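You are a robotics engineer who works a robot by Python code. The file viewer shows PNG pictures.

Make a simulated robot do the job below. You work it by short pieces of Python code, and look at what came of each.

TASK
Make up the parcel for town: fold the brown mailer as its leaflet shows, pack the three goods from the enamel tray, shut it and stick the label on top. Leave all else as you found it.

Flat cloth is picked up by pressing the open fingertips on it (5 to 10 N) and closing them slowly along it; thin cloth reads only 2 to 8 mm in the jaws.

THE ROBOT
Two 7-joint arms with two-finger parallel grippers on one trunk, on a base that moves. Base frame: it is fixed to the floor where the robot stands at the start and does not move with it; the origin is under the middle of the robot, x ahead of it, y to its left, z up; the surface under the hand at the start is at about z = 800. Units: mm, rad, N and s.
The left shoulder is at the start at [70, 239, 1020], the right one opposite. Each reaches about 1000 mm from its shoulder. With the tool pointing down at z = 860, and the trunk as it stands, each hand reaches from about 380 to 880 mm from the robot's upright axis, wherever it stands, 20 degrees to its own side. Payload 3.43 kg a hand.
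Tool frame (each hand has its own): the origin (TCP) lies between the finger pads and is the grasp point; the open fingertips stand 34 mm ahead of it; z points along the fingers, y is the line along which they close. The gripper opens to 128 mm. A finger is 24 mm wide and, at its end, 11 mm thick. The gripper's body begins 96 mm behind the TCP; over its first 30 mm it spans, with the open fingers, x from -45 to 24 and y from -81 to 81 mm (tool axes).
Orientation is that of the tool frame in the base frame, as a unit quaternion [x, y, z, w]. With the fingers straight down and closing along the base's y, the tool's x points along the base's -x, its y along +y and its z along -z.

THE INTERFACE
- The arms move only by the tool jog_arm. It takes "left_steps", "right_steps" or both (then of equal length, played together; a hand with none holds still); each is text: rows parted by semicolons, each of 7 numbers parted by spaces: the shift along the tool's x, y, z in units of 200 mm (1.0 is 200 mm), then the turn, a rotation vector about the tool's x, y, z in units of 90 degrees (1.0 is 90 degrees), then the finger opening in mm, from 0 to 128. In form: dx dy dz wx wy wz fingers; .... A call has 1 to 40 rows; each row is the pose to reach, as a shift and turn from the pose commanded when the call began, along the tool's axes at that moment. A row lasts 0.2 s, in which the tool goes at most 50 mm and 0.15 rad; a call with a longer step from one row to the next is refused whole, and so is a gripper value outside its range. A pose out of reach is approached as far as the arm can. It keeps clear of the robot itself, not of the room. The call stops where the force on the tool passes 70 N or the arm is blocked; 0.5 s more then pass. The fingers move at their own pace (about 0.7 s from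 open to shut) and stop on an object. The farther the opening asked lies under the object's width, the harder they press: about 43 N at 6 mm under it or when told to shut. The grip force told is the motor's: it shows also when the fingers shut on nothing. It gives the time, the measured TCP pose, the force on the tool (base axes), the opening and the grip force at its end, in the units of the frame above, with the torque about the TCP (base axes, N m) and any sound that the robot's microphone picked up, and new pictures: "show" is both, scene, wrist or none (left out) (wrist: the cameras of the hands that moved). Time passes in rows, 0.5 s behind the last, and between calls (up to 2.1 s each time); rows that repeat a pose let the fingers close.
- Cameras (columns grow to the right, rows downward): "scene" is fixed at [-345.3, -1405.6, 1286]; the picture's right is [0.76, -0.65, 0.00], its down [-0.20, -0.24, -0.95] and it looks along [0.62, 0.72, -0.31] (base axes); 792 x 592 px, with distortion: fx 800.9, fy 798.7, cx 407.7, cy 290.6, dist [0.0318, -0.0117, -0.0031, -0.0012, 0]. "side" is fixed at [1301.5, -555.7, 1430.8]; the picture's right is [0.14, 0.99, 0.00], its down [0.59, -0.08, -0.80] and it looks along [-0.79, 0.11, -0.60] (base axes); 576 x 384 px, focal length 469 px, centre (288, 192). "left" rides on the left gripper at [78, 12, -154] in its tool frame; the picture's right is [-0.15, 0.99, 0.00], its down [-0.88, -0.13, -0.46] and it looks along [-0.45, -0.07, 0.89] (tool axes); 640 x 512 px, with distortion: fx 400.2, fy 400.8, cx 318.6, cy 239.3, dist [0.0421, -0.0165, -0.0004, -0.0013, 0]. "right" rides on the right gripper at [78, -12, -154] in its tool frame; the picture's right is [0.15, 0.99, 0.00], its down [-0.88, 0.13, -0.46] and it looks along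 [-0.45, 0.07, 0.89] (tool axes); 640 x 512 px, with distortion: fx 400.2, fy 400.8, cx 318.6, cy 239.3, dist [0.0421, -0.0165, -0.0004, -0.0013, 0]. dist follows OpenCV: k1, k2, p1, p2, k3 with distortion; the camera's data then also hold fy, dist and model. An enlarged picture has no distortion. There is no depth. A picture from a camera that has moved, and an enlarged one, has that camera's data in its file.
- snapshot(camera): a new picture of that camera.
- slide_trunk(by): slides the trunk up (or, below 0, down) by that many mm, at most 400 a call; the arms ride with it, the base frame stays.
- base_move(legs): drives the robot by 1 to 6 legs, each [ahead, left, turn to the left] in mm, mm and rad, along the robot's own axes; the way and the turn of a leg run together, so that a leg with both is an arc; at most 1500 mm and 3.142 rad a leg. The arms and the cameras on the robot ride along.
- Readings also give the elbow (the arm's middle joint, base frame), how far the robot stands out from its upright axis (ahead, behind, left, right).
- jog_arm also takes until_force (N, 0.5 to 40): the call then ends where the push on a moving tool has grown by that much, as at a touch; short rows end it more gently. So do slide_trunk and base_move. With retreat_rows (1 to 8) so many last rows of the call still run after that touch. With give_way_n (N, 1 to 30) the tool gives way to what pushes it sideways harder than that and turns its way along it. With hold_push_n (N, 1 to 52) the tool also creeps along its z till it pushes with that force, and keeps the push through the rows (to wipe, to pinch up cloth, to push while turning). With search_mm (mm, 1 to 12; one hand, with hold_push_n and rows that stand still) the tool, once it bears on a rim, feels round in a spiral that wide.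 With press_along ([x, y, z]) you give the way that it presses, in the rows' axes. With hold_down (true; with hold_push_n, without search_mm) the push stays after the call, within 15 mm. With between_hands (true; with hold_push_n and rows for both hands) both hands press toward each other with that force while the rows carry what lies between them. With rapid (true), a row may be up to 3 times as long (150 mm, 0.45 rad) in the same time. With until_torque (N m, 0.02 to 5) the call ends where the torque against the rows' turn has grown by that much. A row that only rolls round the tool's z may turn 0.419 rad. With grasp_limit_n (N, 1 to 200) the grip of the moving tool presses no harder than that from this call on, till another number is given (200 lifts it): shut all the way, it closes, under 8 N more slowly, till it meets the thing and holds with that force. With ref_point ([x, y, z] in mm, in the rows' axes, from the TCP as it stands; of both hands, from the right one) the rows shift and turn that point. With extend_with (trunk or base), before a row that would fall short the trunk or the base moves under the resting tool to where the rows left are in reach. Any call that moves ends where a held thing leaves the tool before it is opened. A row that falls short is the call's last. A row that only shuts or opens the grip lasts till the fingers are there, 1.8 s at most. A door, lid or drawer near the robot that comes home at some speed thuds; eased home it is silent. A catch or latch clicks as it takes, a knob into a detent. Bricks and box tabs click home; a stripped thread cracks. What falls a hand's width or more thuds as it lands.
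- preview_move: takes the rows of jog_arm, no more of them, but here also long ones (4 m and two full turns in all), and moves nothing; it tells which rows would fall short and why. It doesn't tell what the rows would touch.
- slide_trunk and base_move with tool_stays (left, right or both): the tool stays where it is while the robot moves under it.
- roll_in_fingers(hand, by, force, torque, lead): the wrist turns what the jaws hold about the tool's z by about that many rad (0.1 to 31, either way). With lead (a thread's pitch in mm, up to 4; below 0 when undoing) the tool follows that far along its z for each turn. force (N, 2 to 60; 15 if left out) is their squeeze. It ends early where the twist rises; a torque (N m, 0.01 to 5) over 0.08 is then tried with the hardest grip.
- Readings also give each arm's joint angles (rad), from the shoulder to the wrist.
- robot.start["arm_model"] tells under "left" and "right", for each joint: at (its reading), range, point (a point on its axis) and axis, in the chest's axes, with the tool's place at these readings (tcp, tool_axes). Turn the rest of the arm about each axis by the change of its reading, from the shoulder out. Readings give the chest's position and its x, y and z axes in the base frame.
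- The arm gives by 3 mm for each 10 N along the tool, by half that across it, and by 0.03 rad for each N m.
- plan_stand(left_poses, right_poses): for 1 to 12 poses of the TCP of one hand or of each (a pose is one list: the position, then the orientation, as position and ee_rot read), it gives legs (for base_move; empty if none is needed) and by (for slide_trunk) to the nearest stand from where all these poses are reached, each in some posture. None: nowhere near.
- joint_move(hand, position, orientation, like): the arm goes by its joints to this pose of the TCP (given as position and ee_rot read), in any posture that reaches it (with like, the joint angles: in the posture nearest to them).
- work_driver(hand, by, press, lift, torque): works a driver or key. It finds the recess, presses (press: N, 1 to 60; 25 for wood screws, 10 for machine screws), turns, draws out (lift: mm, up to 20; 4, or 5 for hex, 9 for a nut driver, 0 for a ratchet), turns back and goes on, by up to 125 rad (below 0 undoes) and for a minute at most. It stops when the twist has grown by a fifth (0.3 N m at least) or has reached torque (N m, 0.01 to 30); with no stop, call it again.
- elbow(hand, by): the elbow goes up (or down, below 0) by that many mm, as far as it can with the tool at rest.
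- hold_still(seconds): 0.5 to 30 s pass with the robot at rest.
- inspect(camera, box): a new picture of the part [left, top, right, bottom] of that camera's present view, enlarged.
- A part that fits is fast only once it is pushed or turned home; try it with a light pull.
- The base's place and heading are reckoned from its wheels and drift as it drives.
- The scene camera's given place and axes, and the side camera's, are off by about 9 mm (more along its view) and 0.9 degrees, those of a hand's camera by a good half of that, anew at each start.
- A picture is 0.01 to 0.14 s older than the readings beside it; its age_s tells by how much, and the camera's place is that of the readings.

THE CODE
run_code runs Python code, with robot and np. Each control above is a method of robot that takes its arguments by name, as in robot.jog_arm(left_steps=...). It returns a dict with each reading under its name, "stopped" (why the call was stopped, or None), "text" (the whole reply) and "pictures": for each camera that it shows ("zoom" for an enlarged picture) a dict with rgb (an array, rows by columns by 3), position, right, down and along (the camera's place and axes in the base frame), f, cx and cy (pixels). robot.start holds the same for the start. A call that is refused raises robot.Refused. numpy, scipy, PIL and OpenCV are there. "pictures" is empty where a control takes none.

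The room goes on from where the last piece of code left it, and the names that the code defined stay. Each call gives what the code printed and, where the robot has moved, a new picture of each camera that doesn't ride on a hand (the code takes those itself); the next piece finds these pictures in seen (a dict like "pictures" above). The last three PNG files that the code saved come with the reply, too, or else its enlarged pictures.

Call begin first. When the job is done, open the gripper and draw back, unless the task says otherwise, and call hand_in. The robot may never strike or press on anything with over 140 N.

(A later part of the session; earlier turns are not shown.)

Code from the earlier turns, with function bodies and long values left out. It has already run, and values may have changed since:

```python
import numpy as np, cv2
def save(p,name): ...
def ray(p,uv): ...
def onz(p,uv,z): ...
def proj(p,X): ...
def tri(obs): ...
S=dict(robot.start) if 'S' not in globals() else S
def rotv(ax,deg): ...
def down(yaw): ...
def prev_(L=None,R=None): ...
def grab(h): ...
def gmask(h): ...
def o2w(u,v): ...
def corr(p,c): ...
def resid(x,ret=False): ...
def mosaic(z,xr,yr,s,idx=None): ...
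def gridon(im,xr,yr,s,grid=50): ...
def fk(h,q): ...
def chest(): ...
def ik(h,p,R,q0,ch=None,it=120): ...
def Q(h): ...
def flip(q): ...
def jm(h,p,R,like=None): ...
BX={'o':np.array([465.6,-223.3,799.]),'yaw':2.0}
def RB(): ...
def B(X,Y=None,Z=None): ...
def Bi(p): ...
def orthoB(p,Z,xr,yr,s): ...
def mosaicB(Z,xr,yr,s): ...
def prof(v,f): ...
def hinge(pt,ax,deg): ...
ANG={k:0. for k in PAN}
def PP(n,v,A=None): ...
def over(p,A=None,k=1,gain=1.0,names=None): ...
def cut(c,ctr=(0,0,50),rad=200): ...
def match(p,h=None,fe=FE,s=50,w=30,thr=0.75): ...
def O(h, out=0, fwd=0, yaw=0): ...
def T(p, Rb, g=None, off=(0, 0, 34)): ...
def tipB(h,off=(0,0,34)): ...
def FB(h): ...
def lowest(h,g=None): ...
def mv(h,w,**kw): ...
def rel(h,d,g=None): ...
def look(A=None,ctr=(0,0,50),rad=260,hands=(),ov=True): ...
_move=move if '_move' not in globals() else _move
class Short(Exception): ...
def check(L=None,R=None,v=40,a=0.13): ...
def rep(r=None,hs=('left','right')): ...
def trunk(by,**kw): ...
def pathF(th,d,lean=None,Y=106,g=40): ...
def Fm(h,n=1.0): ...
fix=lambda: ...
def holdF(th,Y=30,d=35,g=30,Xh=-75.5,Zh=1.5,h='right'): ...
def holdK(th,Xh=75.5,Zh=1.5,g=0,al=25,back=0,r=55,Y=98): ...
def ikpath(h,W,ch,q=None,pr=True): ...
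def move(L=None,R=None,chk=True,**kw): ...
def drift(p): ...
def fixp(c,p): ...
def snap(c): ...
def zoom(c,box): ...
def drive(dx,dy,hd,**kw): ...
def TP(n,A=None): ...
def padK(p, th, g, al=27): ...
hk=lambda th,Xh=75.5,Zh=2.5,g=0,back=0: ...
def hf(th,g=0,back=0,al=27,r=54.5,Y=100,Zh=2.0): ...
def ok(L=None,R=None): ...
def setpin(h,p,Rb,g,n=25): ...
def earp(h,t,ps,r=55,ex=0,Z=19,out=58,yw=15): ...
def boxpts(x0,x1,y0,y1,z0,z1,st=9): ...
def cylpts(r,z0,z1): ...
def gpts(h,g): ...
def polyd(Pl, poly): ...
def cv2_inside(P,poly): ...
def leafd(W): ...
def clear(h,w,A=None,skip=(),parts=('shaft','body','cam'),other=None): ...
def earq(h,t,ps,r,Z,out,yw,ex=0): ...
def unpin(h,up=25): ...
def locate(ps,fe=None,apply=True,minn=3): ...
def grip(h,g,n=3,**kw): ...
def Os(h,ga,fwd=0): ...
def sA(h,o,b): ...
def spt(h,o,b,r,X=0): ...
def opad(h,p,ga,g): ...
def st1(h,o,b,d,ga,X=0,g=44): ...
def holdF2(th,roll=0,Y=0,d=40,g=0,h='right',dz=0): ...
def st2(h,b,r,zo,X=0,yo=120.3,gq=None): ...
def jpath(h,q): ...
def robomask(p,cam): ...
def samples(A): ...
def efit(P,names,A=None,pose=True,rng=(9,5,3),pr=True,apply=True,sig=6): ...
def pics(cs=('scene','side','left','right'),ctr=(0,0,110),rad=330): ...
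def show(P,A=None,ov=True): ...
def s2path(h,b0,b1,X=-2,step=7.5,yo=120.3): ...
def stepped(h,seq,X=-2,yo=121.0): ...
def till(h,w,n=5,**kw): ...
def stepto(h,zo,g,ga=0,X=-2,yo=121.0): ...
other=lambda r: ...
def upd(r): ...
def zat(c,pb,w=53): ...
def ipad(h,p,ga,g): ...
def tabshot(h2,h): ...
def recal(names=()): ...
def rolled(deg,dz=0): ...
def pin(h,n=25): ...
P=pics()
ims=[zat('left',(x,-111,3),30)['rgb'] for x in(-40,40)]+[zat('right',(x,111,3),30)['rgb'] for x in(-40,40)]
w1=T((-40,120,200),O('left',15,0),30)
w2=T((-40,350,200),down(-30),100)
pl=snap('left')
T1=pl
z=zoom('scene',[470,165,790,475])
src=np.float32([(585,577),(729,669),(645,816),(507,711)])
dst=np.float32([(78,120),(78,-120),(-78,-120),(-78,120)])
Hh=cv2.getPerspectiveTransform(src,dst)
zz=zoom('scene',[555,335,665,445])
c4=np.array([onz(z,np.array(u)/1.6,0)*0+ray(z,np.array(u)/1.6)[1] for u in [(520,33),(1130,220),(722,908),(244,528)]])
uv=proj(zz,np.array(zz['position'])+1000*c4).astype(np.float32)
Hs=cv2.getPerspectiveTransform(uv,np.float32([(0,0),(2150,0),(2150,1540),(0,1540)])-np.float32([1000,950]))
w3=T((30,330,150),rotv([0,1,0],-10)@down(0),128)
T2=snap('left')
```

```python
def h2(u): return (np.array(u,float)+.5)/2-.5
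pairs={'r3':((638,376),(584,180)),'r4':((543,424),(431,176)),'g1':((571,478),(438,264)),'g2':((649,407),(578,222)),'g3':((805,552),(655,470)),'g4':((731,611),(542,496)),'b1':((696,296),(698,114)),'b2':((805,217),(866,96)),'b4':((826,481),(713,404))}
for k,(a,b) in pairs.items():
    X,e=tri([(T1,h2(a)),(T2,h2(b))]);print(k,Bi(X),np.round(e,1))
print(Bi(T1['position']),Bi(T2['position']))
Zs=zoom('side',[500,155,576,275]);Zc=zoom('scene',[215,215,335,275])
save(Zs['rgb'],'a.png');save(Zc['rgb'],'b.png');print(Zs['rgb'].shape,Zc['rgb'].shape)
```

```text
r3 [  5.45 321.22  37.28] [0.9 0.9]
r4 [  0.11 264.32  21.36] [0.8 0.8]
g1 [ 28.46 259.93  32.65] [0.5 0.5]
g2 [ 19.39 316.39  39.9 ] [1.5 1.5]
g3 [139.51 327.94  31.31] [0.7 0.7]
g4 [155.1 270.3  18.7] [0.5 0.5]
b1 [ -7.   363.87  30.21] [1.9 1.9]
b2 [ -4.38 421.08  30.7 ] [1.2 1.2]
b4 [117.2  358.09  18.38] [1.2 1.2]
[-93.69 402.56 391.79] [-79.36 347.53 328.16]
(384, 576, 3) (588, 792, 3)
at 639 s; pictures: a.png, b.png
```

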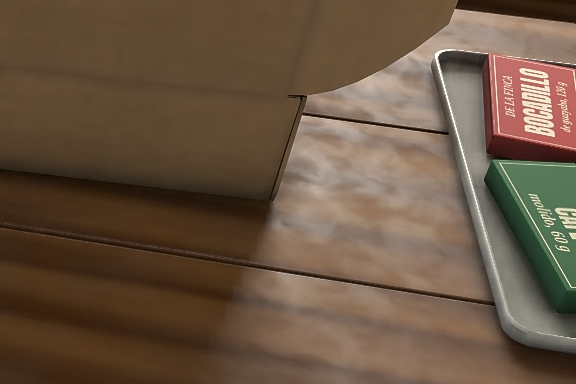

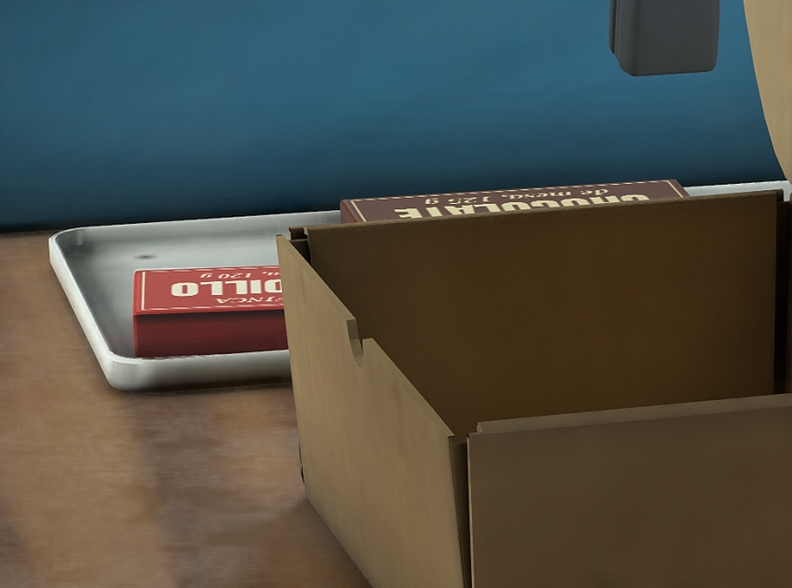

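```python
obs={'r1':[(T1,h2((418,241))),(Zs,(486,54)),(Zc,(134,315))],'r2':[(T1,h2((528,175))),(Zc,(135,271))],'r4':[(T1,h2((543,424))),(T2,h2((431,176))),(Zs,(494,138))],'g1':[(T1,h2((571,478))),(T2,h2((438,264))),(Zs,(493,160))],'b2':[(T1,h2((805,217))),(T2,h2((866,96))),(Zc,(341,200))],'b3':[(T2,h2((843,393))),(Zc,(677,180))]}
for k,o in obs.items():
    X,e=tri(o);print(k,Bi(X),np.round(e,1))
zt=BX['o'][2]
for nm,p,pts,z in [('red T1',T1,[(418,241),(528,175),(638,376),(543,424)],28),('green T1',T1,[(571,478),(649,407),(805,552),(731,611)],28),('green T2',T2,[(438,264),(578,222),(655,470),(542,496)],28),('brown T2',T2,[(698,114),(866,96),(843,393),(713,404)],26),('tray T1',T1,[(365,268),(690,-5),(712,658)],16),('tray T2',T2,[(330,0),(487,520),(857,490),(893,0)],16)]:
    C=np.array([Bi(onz(p,h2(u),zt+z)) for u in pts]);print(nm);print(C[:,:2].round(1).tolist(),'ctr',C.mean(0),'sides',np.linalg.norm(C-np.roll(C,-1,0),axis=1))
im=np.hstack([orthoB(T1,27,(-160,220),(210,520),2),orthoB(T2,27,(-160,220),(210,520),2)]);save(im,'a.png')
```

```text
r1 [-101.23  278.78   17.88] [0.8 0.1 0.7]
r2 [-90.92 336.84  17.78] [0.7 0.7]
r4 [  1.17 262.82  17.05] [0.9 0.8 0.2]
g1 [ 32.33 255.35  20.96] [0.6 1.2 1.2]
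b2 [ -1.27 423.25  15.99] [2.3 1.5 1.1]
b3 [122.24 417.7   14.41] [0.1 0.1]
red T1
[[-100.3, 282.1], [-90.3, 338.5], [9.0, 319.0], [-0.7, 266.7]] ctr [-45.58 301.59  28.  ] sides [ 57.26 101.21  53.17 100.71]
green T1
[[30.5, 257.9], [24.8, 313.2], [142.4, 326.9], [149.3, 273.3]] ctr [ 86.77 292.83  28.  ] sides [ 55.62 118.38  54.06 119.8 ]
green T2
[[29.6, 258.7], [21.9, 315.3], [141.2, 328.0], [147.6, 272.9]] ctr [ 85.07 293.74  28.  ] sides [ 57.1  119.98  55.5  118.78]
brown T2
[[-8.0, 364.0], [-4.5, 422.1], [114.7, 415.1], [111.0, 358.2]] ctr [ 53.3  389.85  26.  ] sides [ 58.28 119.38  57.03 119.13]
tray T1
[[-107.1, 250.2], [-99.2, 432.1], [178.3, 240.1]] ctr [ -9.34 307.49  16.  ] sides [182.09 337.4  285.51]
tray T2
[[-58.3, 247.6], [167.1, 239.3], [178.6, 424.4], [-30.2, 432.8]] ctr [ 64.3  336.03  16.  ] sides [225.55 185.48 208.98 187.29]
at 639 s; pictures: a.png
```

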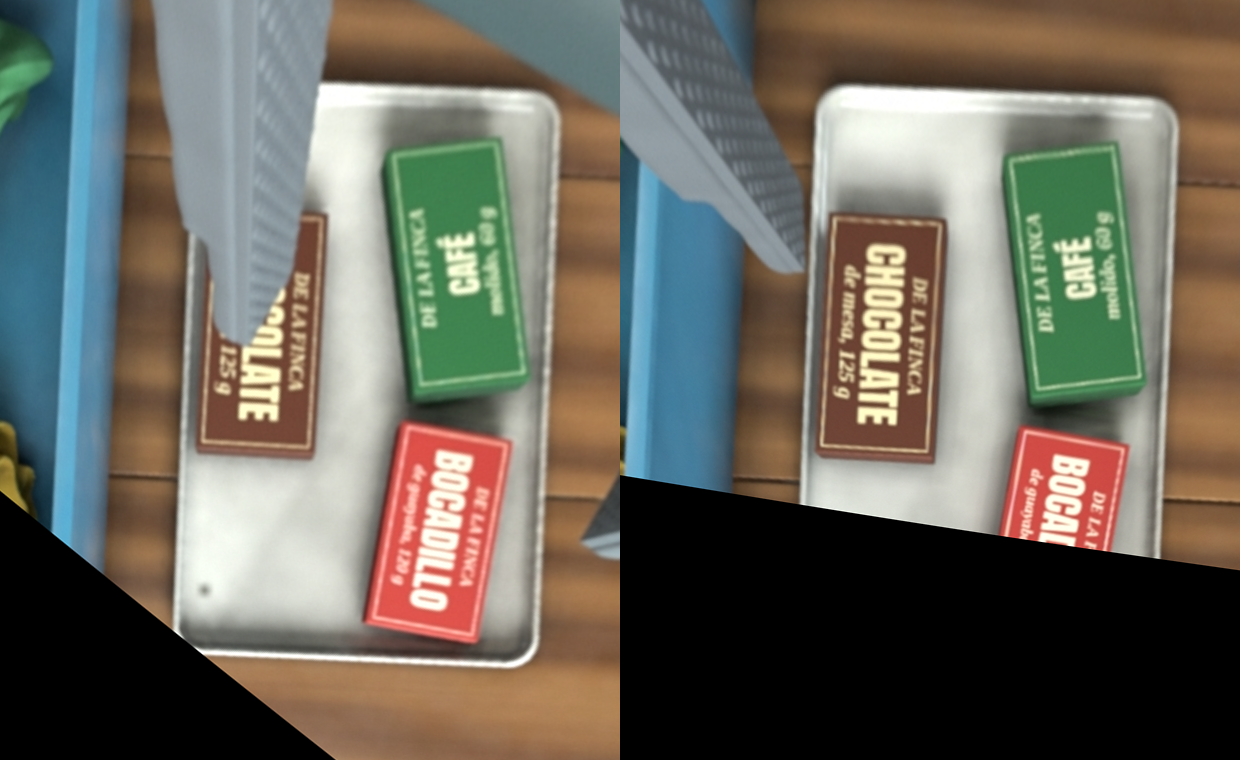

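```python
def rect(p,pts,z):
    C=np.array([Bi(onz(p,h2(u),BX['o'][2]+z)) for u in pts]);d=(C[2]-C[1])+(C[3]-C[0]);return C.mean(0),np.degrees(np.arctan2(d[1],d[0])),np.linalg.norm(C-np.roll(C,-1,0),axis=1)
gR=rect(T1,[(418,241),(528,175),(638,376),(543,424)],19);gG=rect(T2,[(438,264),(578,222),(655,470),(542,496)],23);gB=rect(T2,[(698,114),(866,96),(843,393),(713,404)],16)
print(gR,gG,gB,sep='\n')
w=T((gG[0][0],gG[0][1],50),down(gG[1]),70)
print(ok(L=[w]),clear('left',w))
mv('left',[T((gG[0][0],gG[0][1]+10,110),down(gG[1]),70),w],v=25,hold=2)
T3=snap('left')
save(cv2.resize(T3['rgb'],None,fx=2,fy=2,interpolation=cv2.INTER_CUBIC),'a.png')
save(np.hstack([zoom('side',[496,140,576,280])['rgb']]),'b.png')
```

```text
(array([-44.39, 299.1 ,  19.  ]), np.float64(-9.971358997761106), array([ 58.67, 103.71,  54.49, 103.2 ]))
(array([ 87.81, 292.84,  23.  ]), np.float64(6.485205054411607), array([ 58.06, 121.98,  56.43, 120.76]))
(array([ 57.69, 391.25,  16.  ]), np.float64(-3.0782311791926222), array([ 60.21, 123.33,  58.92, 123.07]))
ok body-fL 38, shaft-fL 55, shaft-tray 58
L tip [ 86.01 292.08  51.3 ] cmd-m [ 1.93 -0.03 -1.3 ] F [-0.47 -0.17  1.  ] gap 70.8 gf 0.1
at 641 s; pictures: scene, side, a.png, b.png
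```

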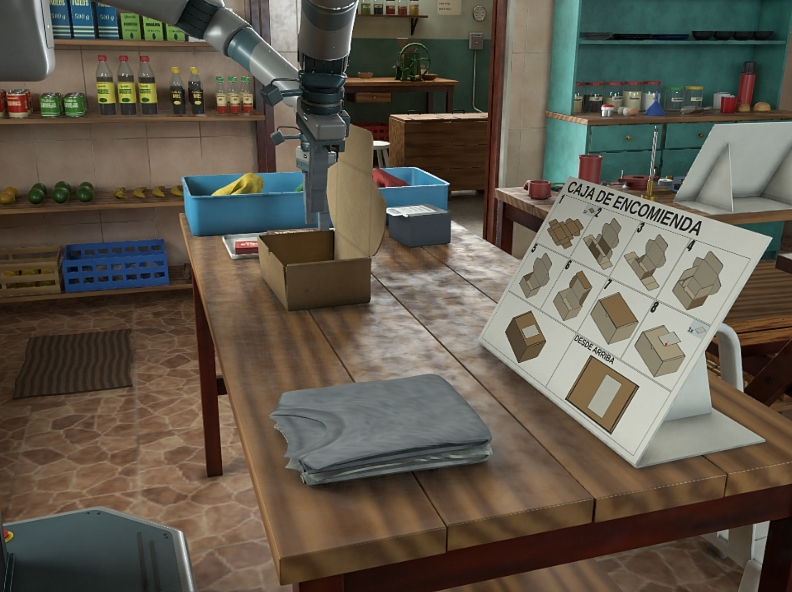

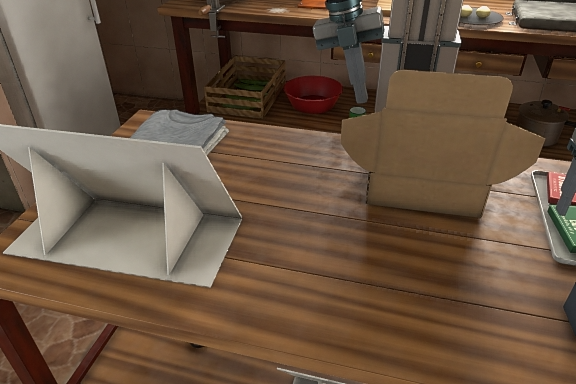

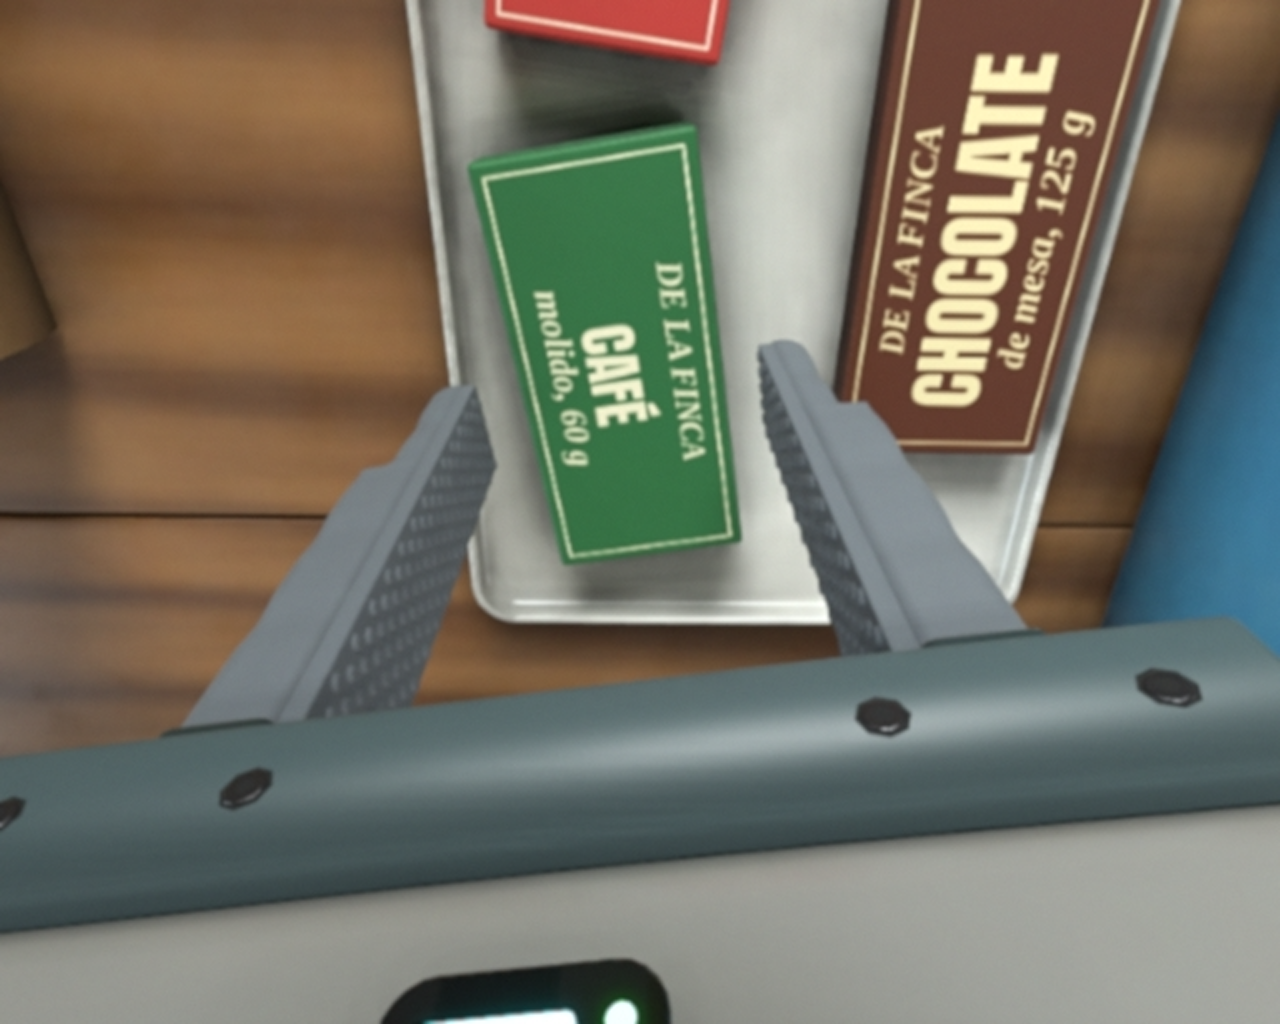

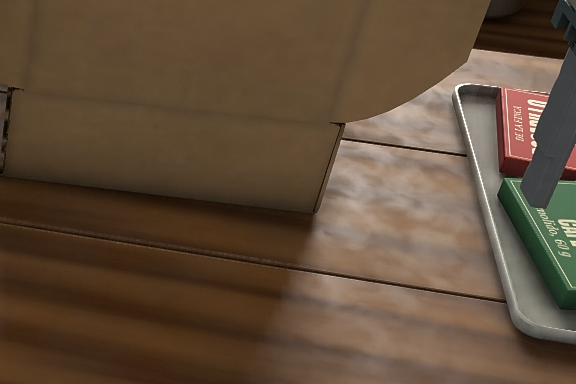

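```python
c3=[(472,170),(696,131),(741,541),(566,563)];c2=[(438,264),(578,222),(655,470),(542,496)];c1=[(571,478),(649,407),(805,552),(731,611)]
for a,b,c in zip(c1,c2,c3):
    X,e=tri([(T1,h2(a)),(T2,h2(b)),(T3,h2(c))]);print(Bi(X),np.round(e,1))
print(tri([(T2,h2((843,393))),(T3,h2((1033,450)))])[0]-BX['o'],tri([(T2,h2((584,180))),(T3,h2((718,62)))])[0]-BX['o'])
gG=rect(T3,c3,22);print(gG)
for u in [(428,200),(450,370),(1158,100),(1060,440)]: print(Bi(onz(T3,h2(u),799.6+12)))
for u in [(1150,60),(1033,450),(885,50),(840,400)]: print('brown',Bi(onz(T3,h2(u),799.6+16)))
```

```text
[ 30.49 258.42  27.45] [0.7 0.6 0.7]
[ 23.02 314.79  29.95] [1.5 1.8 0.7]
[138.46 328.26  33.13] [0.6 0.9 0.4]
[149.68 272.8   26.25] [0.7 0.8 0.4]
[249.55 351.03  25.55] [117.77 298.12  22.85]
(array([ 88.46, 293.97,  22.  ]), np.float64(6.82680981264912), array([ 58.14, 122.39,  57.55, 121.81]))
[ 39.75 242.79  12.  ]
[ 88.45 241.58  12.  ]
[ 22.76 434.42  12.  ]
[118.04 429.65  12.  ]
brown [ 13.48 427.81  16.  ]
brown [119.27 419.94  16.  ]
brown [  8.34 362.59  16.  ]
brown [100.5  359.26  16.  ]
at 641 s; pictures: none, as the robot has not moved
```

```python
def pick(g,zt=7,gap=68,n=15):
    c,yaw=g[0],g[1]
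    mv('left',[T((c[0],c[1],36),down(yaw),gap)],v=12,hold=2,q=True)
    r=_move(L=[T((c[0],c[1],zt),down(yaw),gap)],v=4,until_force=3)
    if r['stopped']: return False
    grip('left',40,n=6,grasp_limit_n=n);rep(S,['left']);return True
if pick(gG):
    mv('left',[rel('left',(0,0,25))],v=8,hold=2)
    mv('left',[rel('left',(0,0,40))],v=15,hold=3)
    p=snap('left');save(cv2.resize(p['rgb'],None,fx=2,fy=2,interpolation=cv2.INTER_CUBIC),'a.png');T4=p
```

```text
L tip [ 87.3  292.34   7.  ] cmd-m [1.63 1.01 0.  ] F [0.08 0.67 0.  ] gap 68.0 gf 0.1
L tip [ 87.31 293.54   6.1 ] cmd-m [0.99 0.01 0.72] F [ 0.14 -0.38 -0.4 ] gap 58.7 gf 11.9
L tip [ 86.82 293.8   32.7 ] cmd-m [ 1.29 -0.39 -0.88] F [ 0.41  0.04 -0.9 ] gap 58.7 gf 12.6
L tip [ 86.2  291.13  71.3 ] cmd-m [2.53 1.99 0.7 ] F [-0.82 -0.09  0.  ] gap 58.7 gf 13.0
at 649 s; pictures: scene, side, a.png
```

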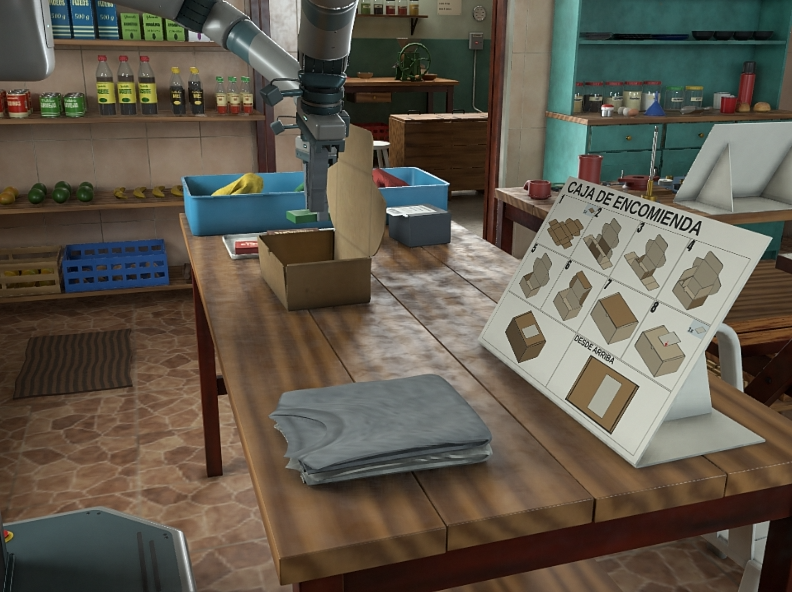

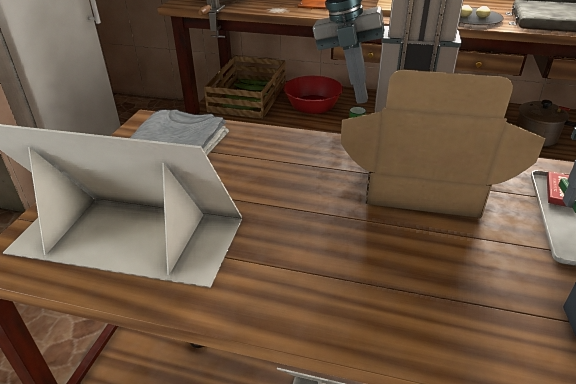

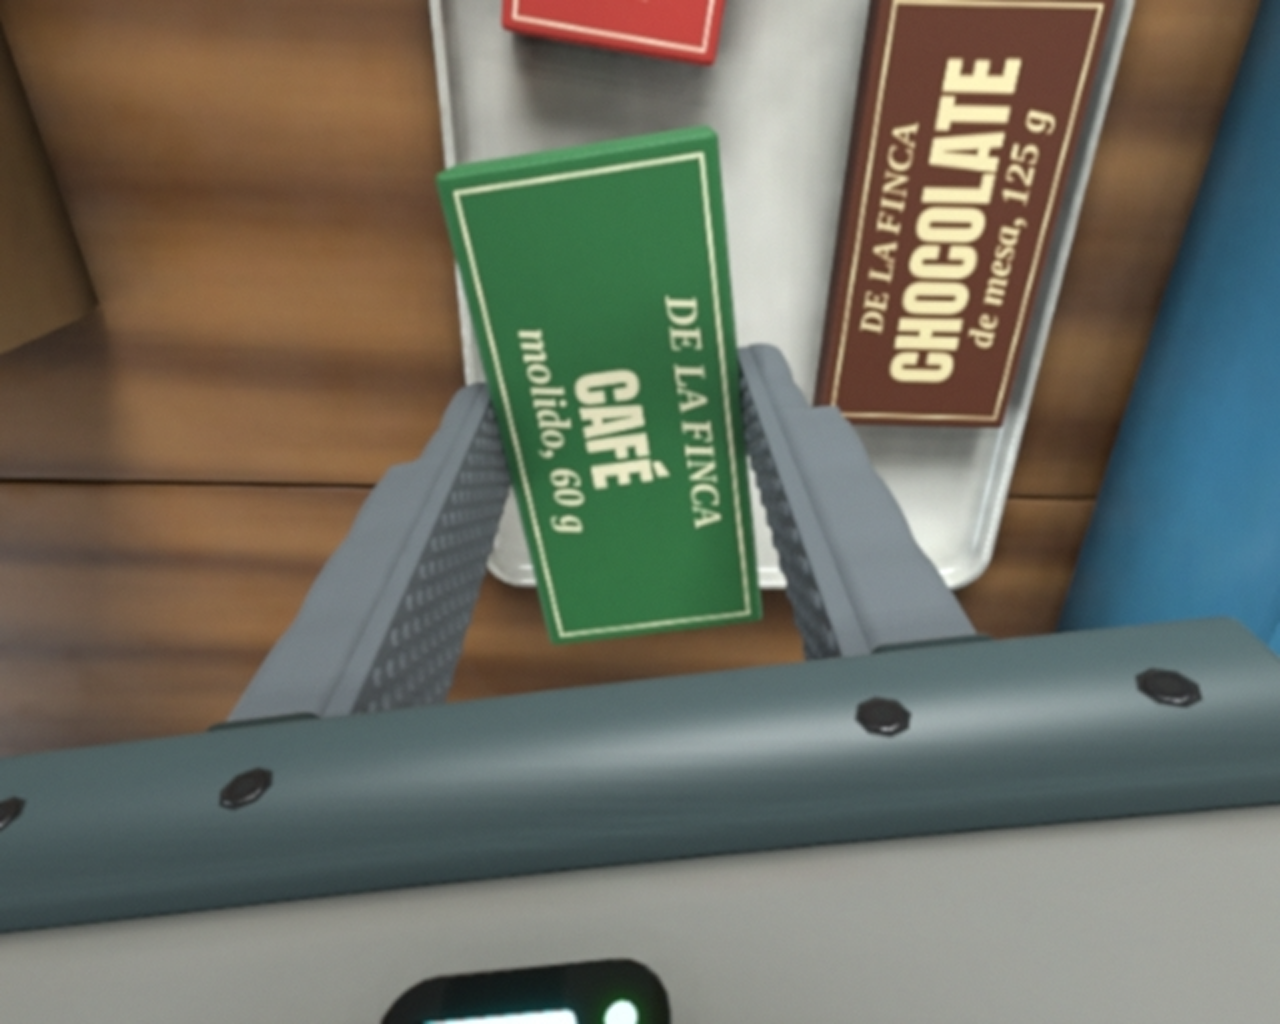

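```python
wr=T((-60,-290,190),Os('right',15),0)
print(ok(R=[wr]),clear('right',wr))
mv('right',[wr],q=True)
Wl=[T((20,292,118),down(3),40),T((-20,240,118),down(0),40),T((-15,60,118),down(0),40),T((0,-38,112),down(0),40)]
Wd=[T((2,-38,30),down(0),40),T((6,-38,8),down(0),40)]
print(ok(L=Wl+Wd))
for w in Wl+Wd: print(clear('left',(w[0],w[1],59),other=wr))
mv('left',Wl,v=30,hold=2)
P=pics();efit(P,['F','K','lid','fL','fR','oR','oL'])
show(P)
```

```text
ok shaft-fR 168, body-fR 193, body-tuck 202
ok
body-fL 71, shaft-fL 77, body-tuck 123
body-fL 83, shaft-fL 89, shaft-oL 101
body-tuck 54, body-lid 56, body-fL 63
body-tuck 39, body-lid 40, body-fR 62
shaft-iR 21, shaft-sR 21, body-tuck 27
shaft-iR 21, shaft-sR 21, body-tuck 22
L tip [ -0.93 -37.6  111.  ] cmd-m [ 0.69 -0.55  1.  ] F [-0.05  0.73 -0.2 ] gap 58.7 gf 12.1
efit {'scene': 288, 'side': 187, 'left': 204, 'right': 184} pose [-1.01  0.28 -0.11] {'F': np.float64(86.0), 'K': np.float64(86.1), 'lid': np.float64(1.6), 'fL': np.float64(0.6), 'fR': np.float64(-0.5), 'oR': np.float64(90.6), 'oL': np.float64(86.8)} res 0.97
at 655 s; pictures: scene, side, a.png, b.png
```

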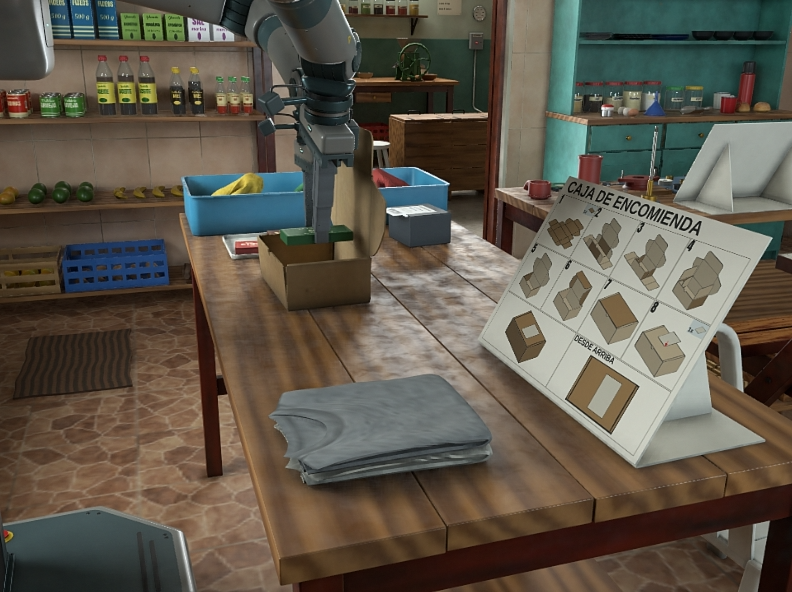

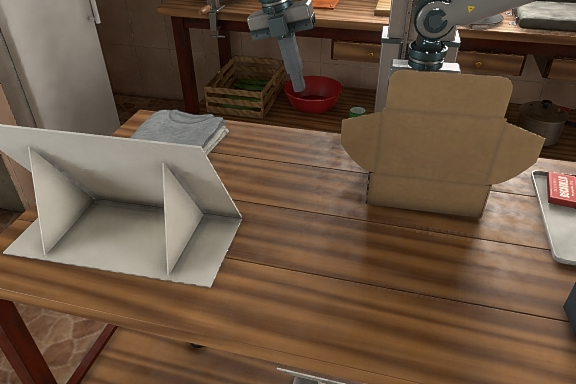

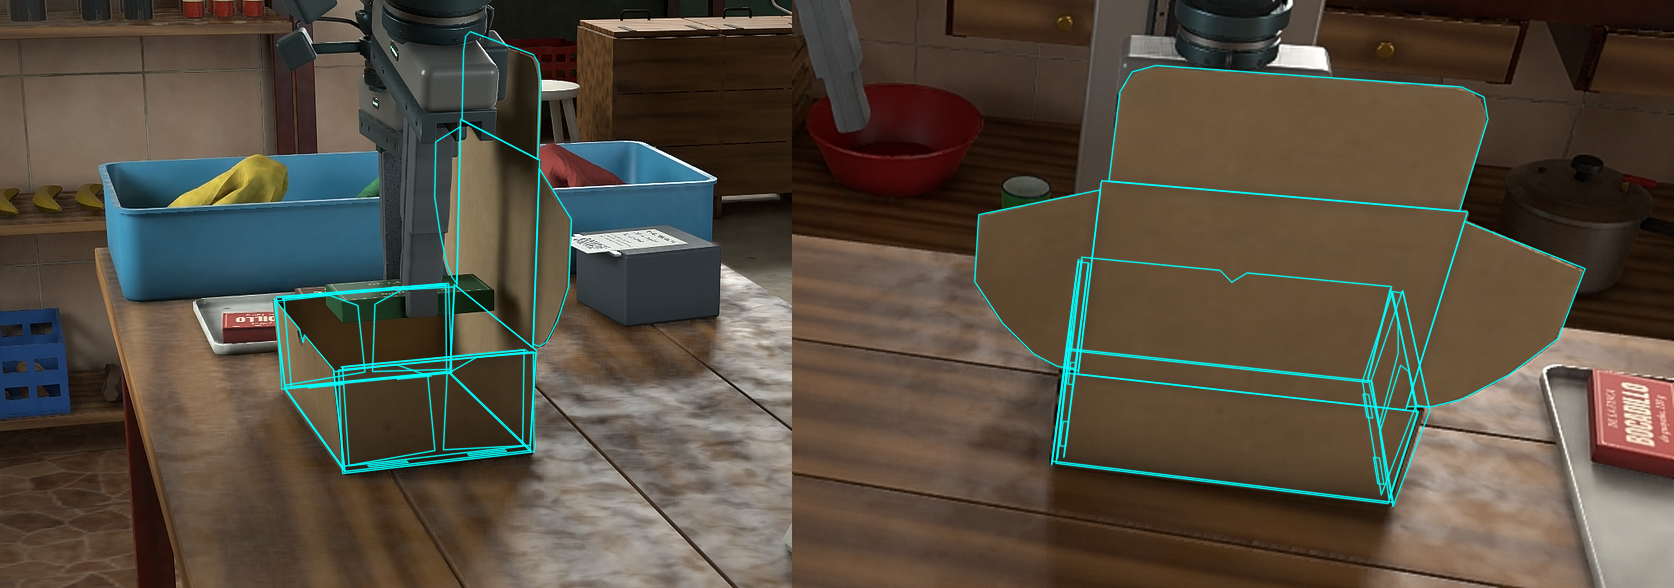

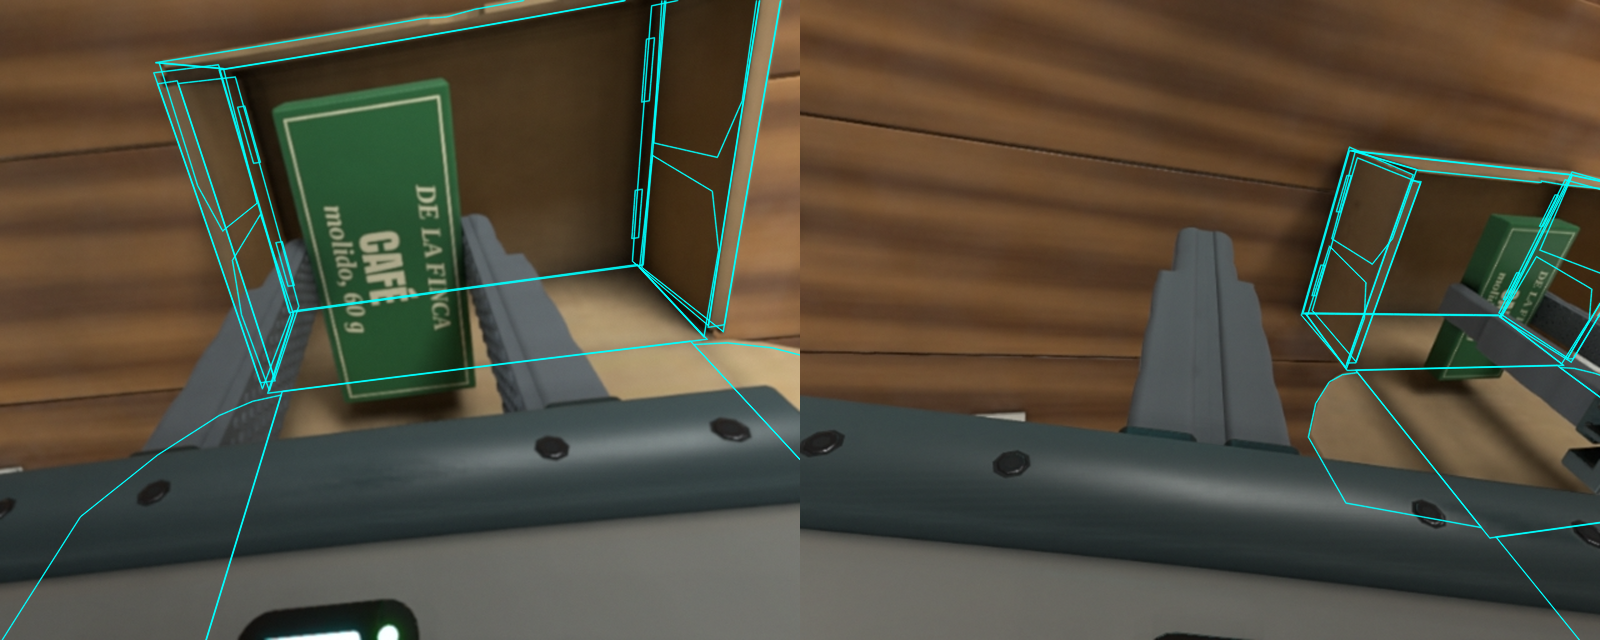

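```python
ANG.update(oL=89.5,oR=90)
def place(X,Y,z0,gap,zlow=14):
    mv('left',[T((2,Y,z0+35),down(0),40)],v=14,q=True,hold=1)
    r=_move(L=[T((X,Y,z0+6),down(0),40)],v=5,until_force=3)
    if r['stopped']: return False
    r=_move(L=[T((X,Y,z0-6),down(0),40)],v=2,until_force=2.5)
    if not r['stopped']: return False
    grip('left',gap,n=5);rep(S,['left'])
    mv('left',[rel('left',(0,0,35))],v=10,q=True)
    mv('left',[T((-5,Y,112),down(0),gap)],v=25,hold=1);return True
print(place(6,-38,8,68))
p=snap('left');save(over(p,None,2),'a.png')
```

```text
L tip [  5.81 -37.94  13.3 ] cmd-m [0.11 0.02 0.7 ] F [-0.8   0.45 -0.9 ] gap 58.7 gf 12.5
L tip [  5.23 -38.43   6.4 ] cmd-m [-0.07  0.01  0.06] F [ 0.5   0.08 -0.2 ] gap 58.7 gf 12.5
    ['stopped in row 6 (left hand): the force on the tool changed by as much as was asked; the commanded pose now li']
L tip [  4.78 -38.31   6.3 ] cmd-m [ 0.26 -0.15  0.13] F [-0.84 -0.62 -0.4 ] gap 67.7 gf 0.0
L tip [ -4.8 -36.4 110.2] cmd-m [-0.52 -1.41  1.8 ] F [-0.07  0.19 -0.8 ] gap 67.7 gf 0.2
True
at 664 s; pictures: scene, side, a.png
```

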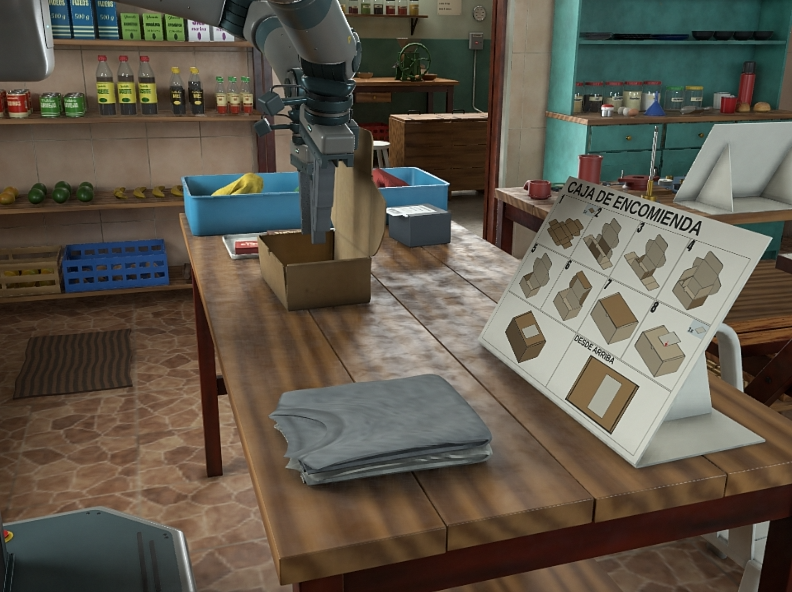

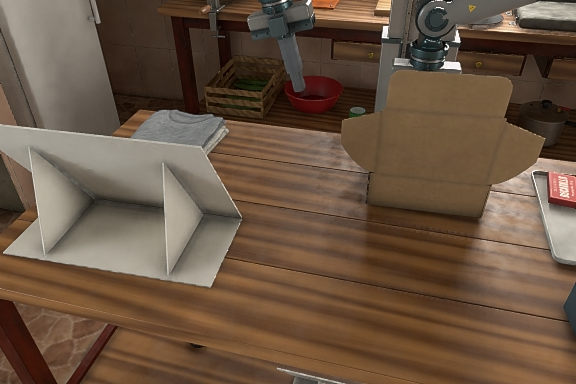

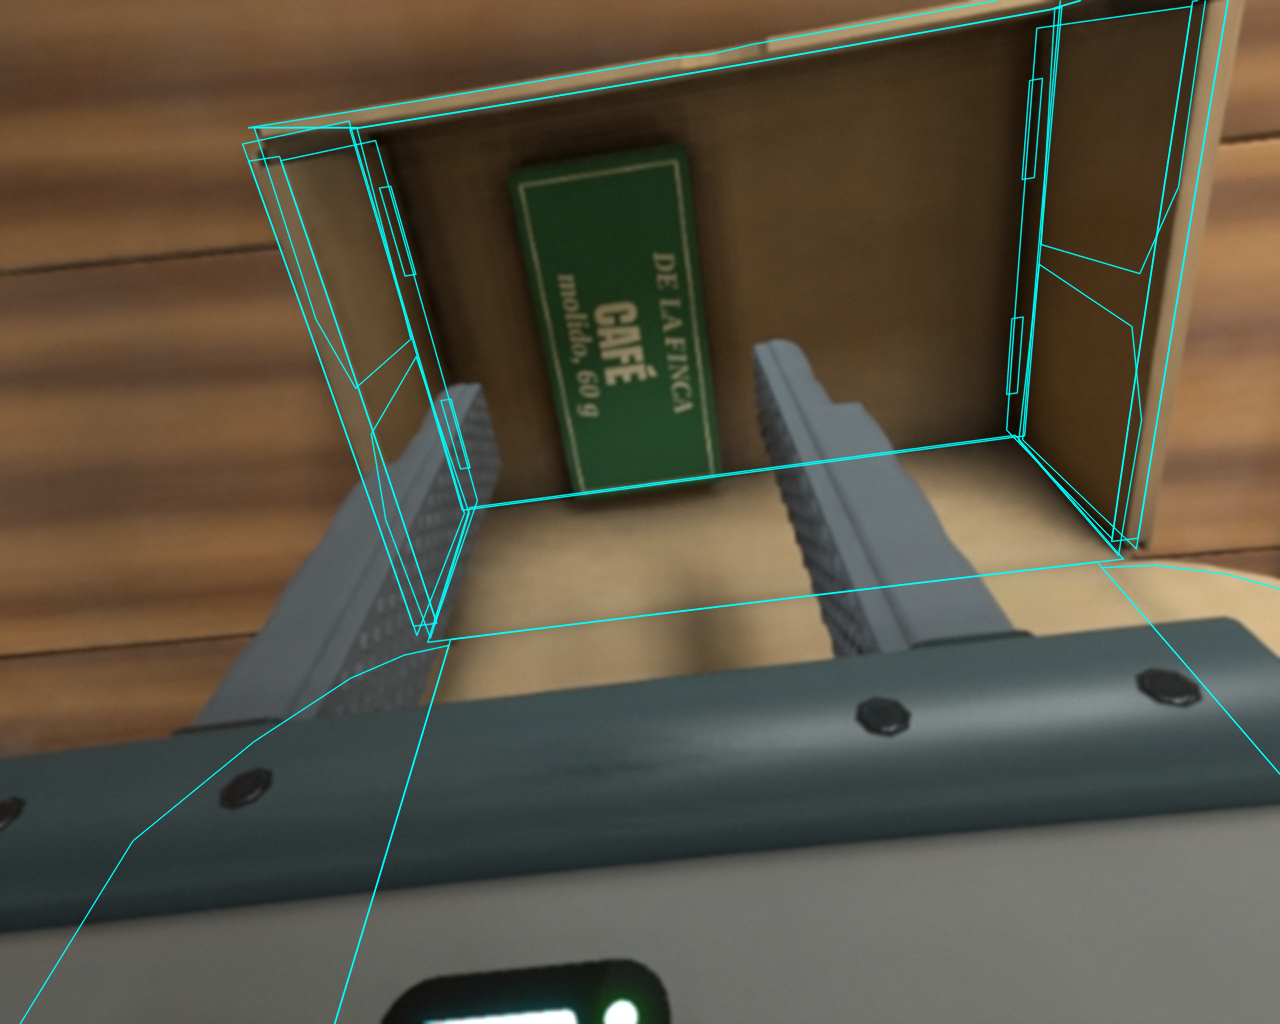

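```python
c=gB[0];Rb=down(-3)
W=[T((-20,60,120),down(0),30),T((-20,240,120),down(0),20),T((c[0],c[1]-4,120),Rb,14),T((c[0],c[1]-4,32),Rb,14)]
print(ok(L=W),clear('left',W[-1]))
mv('left',W,v=35,hold=2)
r=_move(L=[rel('left',(0,0,-22))],v=3,until_force=3)
r=_move(L=[(None,None)],hold=3,hold_push_n=4)
r=_move(L=[rel('left',(0,-22,0))],v=3,hold_push_n=4)
mv('left',[rel('left',(0,0,20))],v=8,q=True)
mv('left',[T((c[0],c[1]-22,60),Rb,72)],v=15,hold=3)
T5=snap('left');save(cv2.resize(T5['rgb'],None,fx=2,fy=2,interpolation=cv2.INTER_CUBIC),'a.png')
```

```text
ok shaft-tray 40, body-tub 63, shaft-tub 70
L tip [ 59.38 389.42  30.2 ] cmd-m [-2.37 -1.65  1.8 ] F [-0.67  0.08 -0.9 ] gap 14.1 gf 0.0
L tip [ 60.94 385.73  18.1 ] cmd-m [ 0.1   0.04 -0.3 ] F [-0.55 -0.52  1.  ] gap 14.0 gf 0.0
    ['stopped in row 7 (left hand): the force on the tool changed by as much as was asked; the commanded pose now li']
L tip [ 60.93 385.75  18.  ] cmd-m [-0.07 -0.15 -1.35] F [0.13 1.11 4.5 ] gap 14.1 gf 0.6
L tip [ 60.17 365.67  18.8 ] cmd-m [ 0.02 -0.35 -1.23] F [-0.88  2.13  4.1 ] gap 14.2 gf 0.9
L tip [ 55.85 367.96  57.7 ] cmd-m [2.26 0.64 2.3 ] F [0.96 0.57 0.4 ] gap 71.5 gf 0.0
at 676 s; pictures: scene, side, a.png
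```

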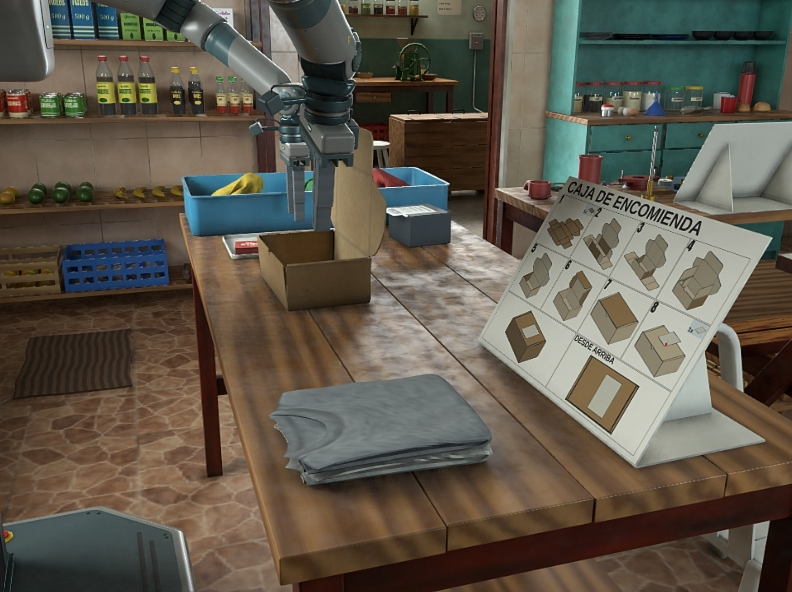

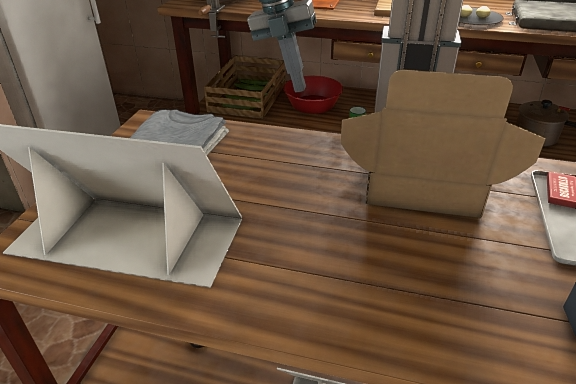

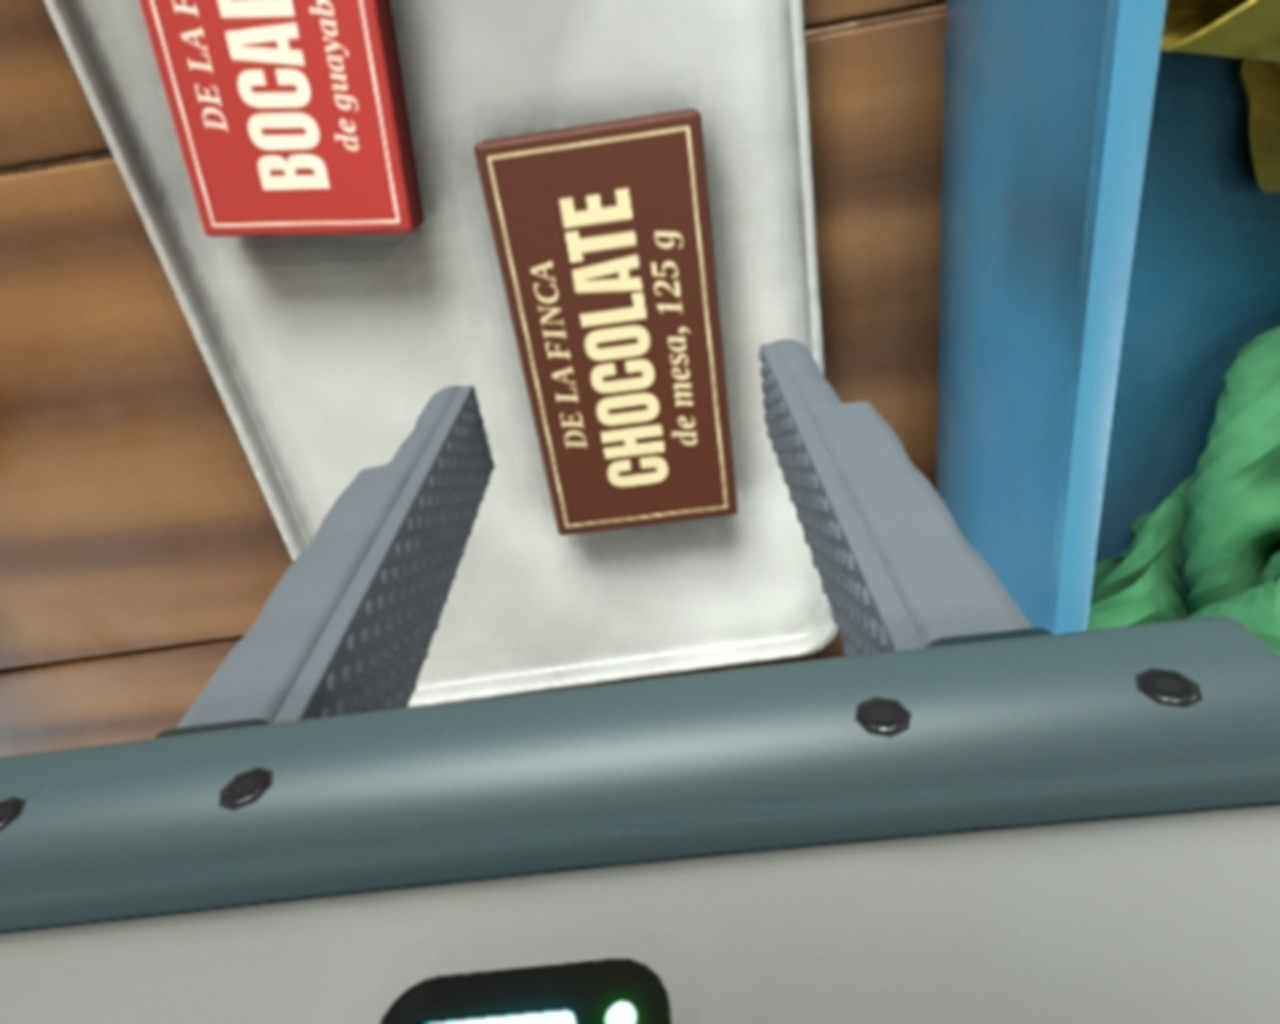

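```python
gB=rect(T5,[(477,150),(699,116),(736,513),(559,533)],18.5);print(gB)
print([Bi(onz(T5,h2(u),799.6+12)) for u in [(800,0),(818,340)]])
if pick(gB,zt=6,gap=70,n=18):
    mv('left',[rel('left',(0,0,25))],v=8,hold=2)
    Wl=[T((40,350,118),down(0),40),T((-20,240,118),down(0),40),T((-15,100,118),down(0),40),T((0,38,112),down(0),40)]
    mv('left',Wl,v=25,hold=3)
    p=snap('left');save(over(p,None,2),'a.png');T6=p
```

```text
(array([ 56.09, 369.06,  18.5 ]), np.float64(-3.8934529382087097), array([ 60.  , 121.82,  60.26, 121.21]))
[array([-23.07, 433.16,  12.  ]), array([ 67.03, 428.97,  12.  ])]
L tip [ 56.46 368.97   4.6 ] cmd-m [-0.32  0.21  1.4 ] F [-0.21  0.56 -0.4 ] gap 71.4 gf 0.1
L tip [ 56.42 369.27   4.6 ] cmd-m [-0.25 -0.07  1.12] F [-0.06 -0.13 -0.2 ] gap 61.6 gf 15.6
L tip [ 56.76 368.33  29.7 ] cmd-m [-0.25  0.93  1.02] F [-0.09 -0.03 -0.7 ] gap 61.6 gf 16.1
L tip [  0.31  37.86 113.2 ] cmd-m [-0.26  0.17 -1.2 ] F [-0.53 -0.3  -1.4 ] gap 61.6 gf 16.5
at 688 s; pictures: scene, side, a.png
```

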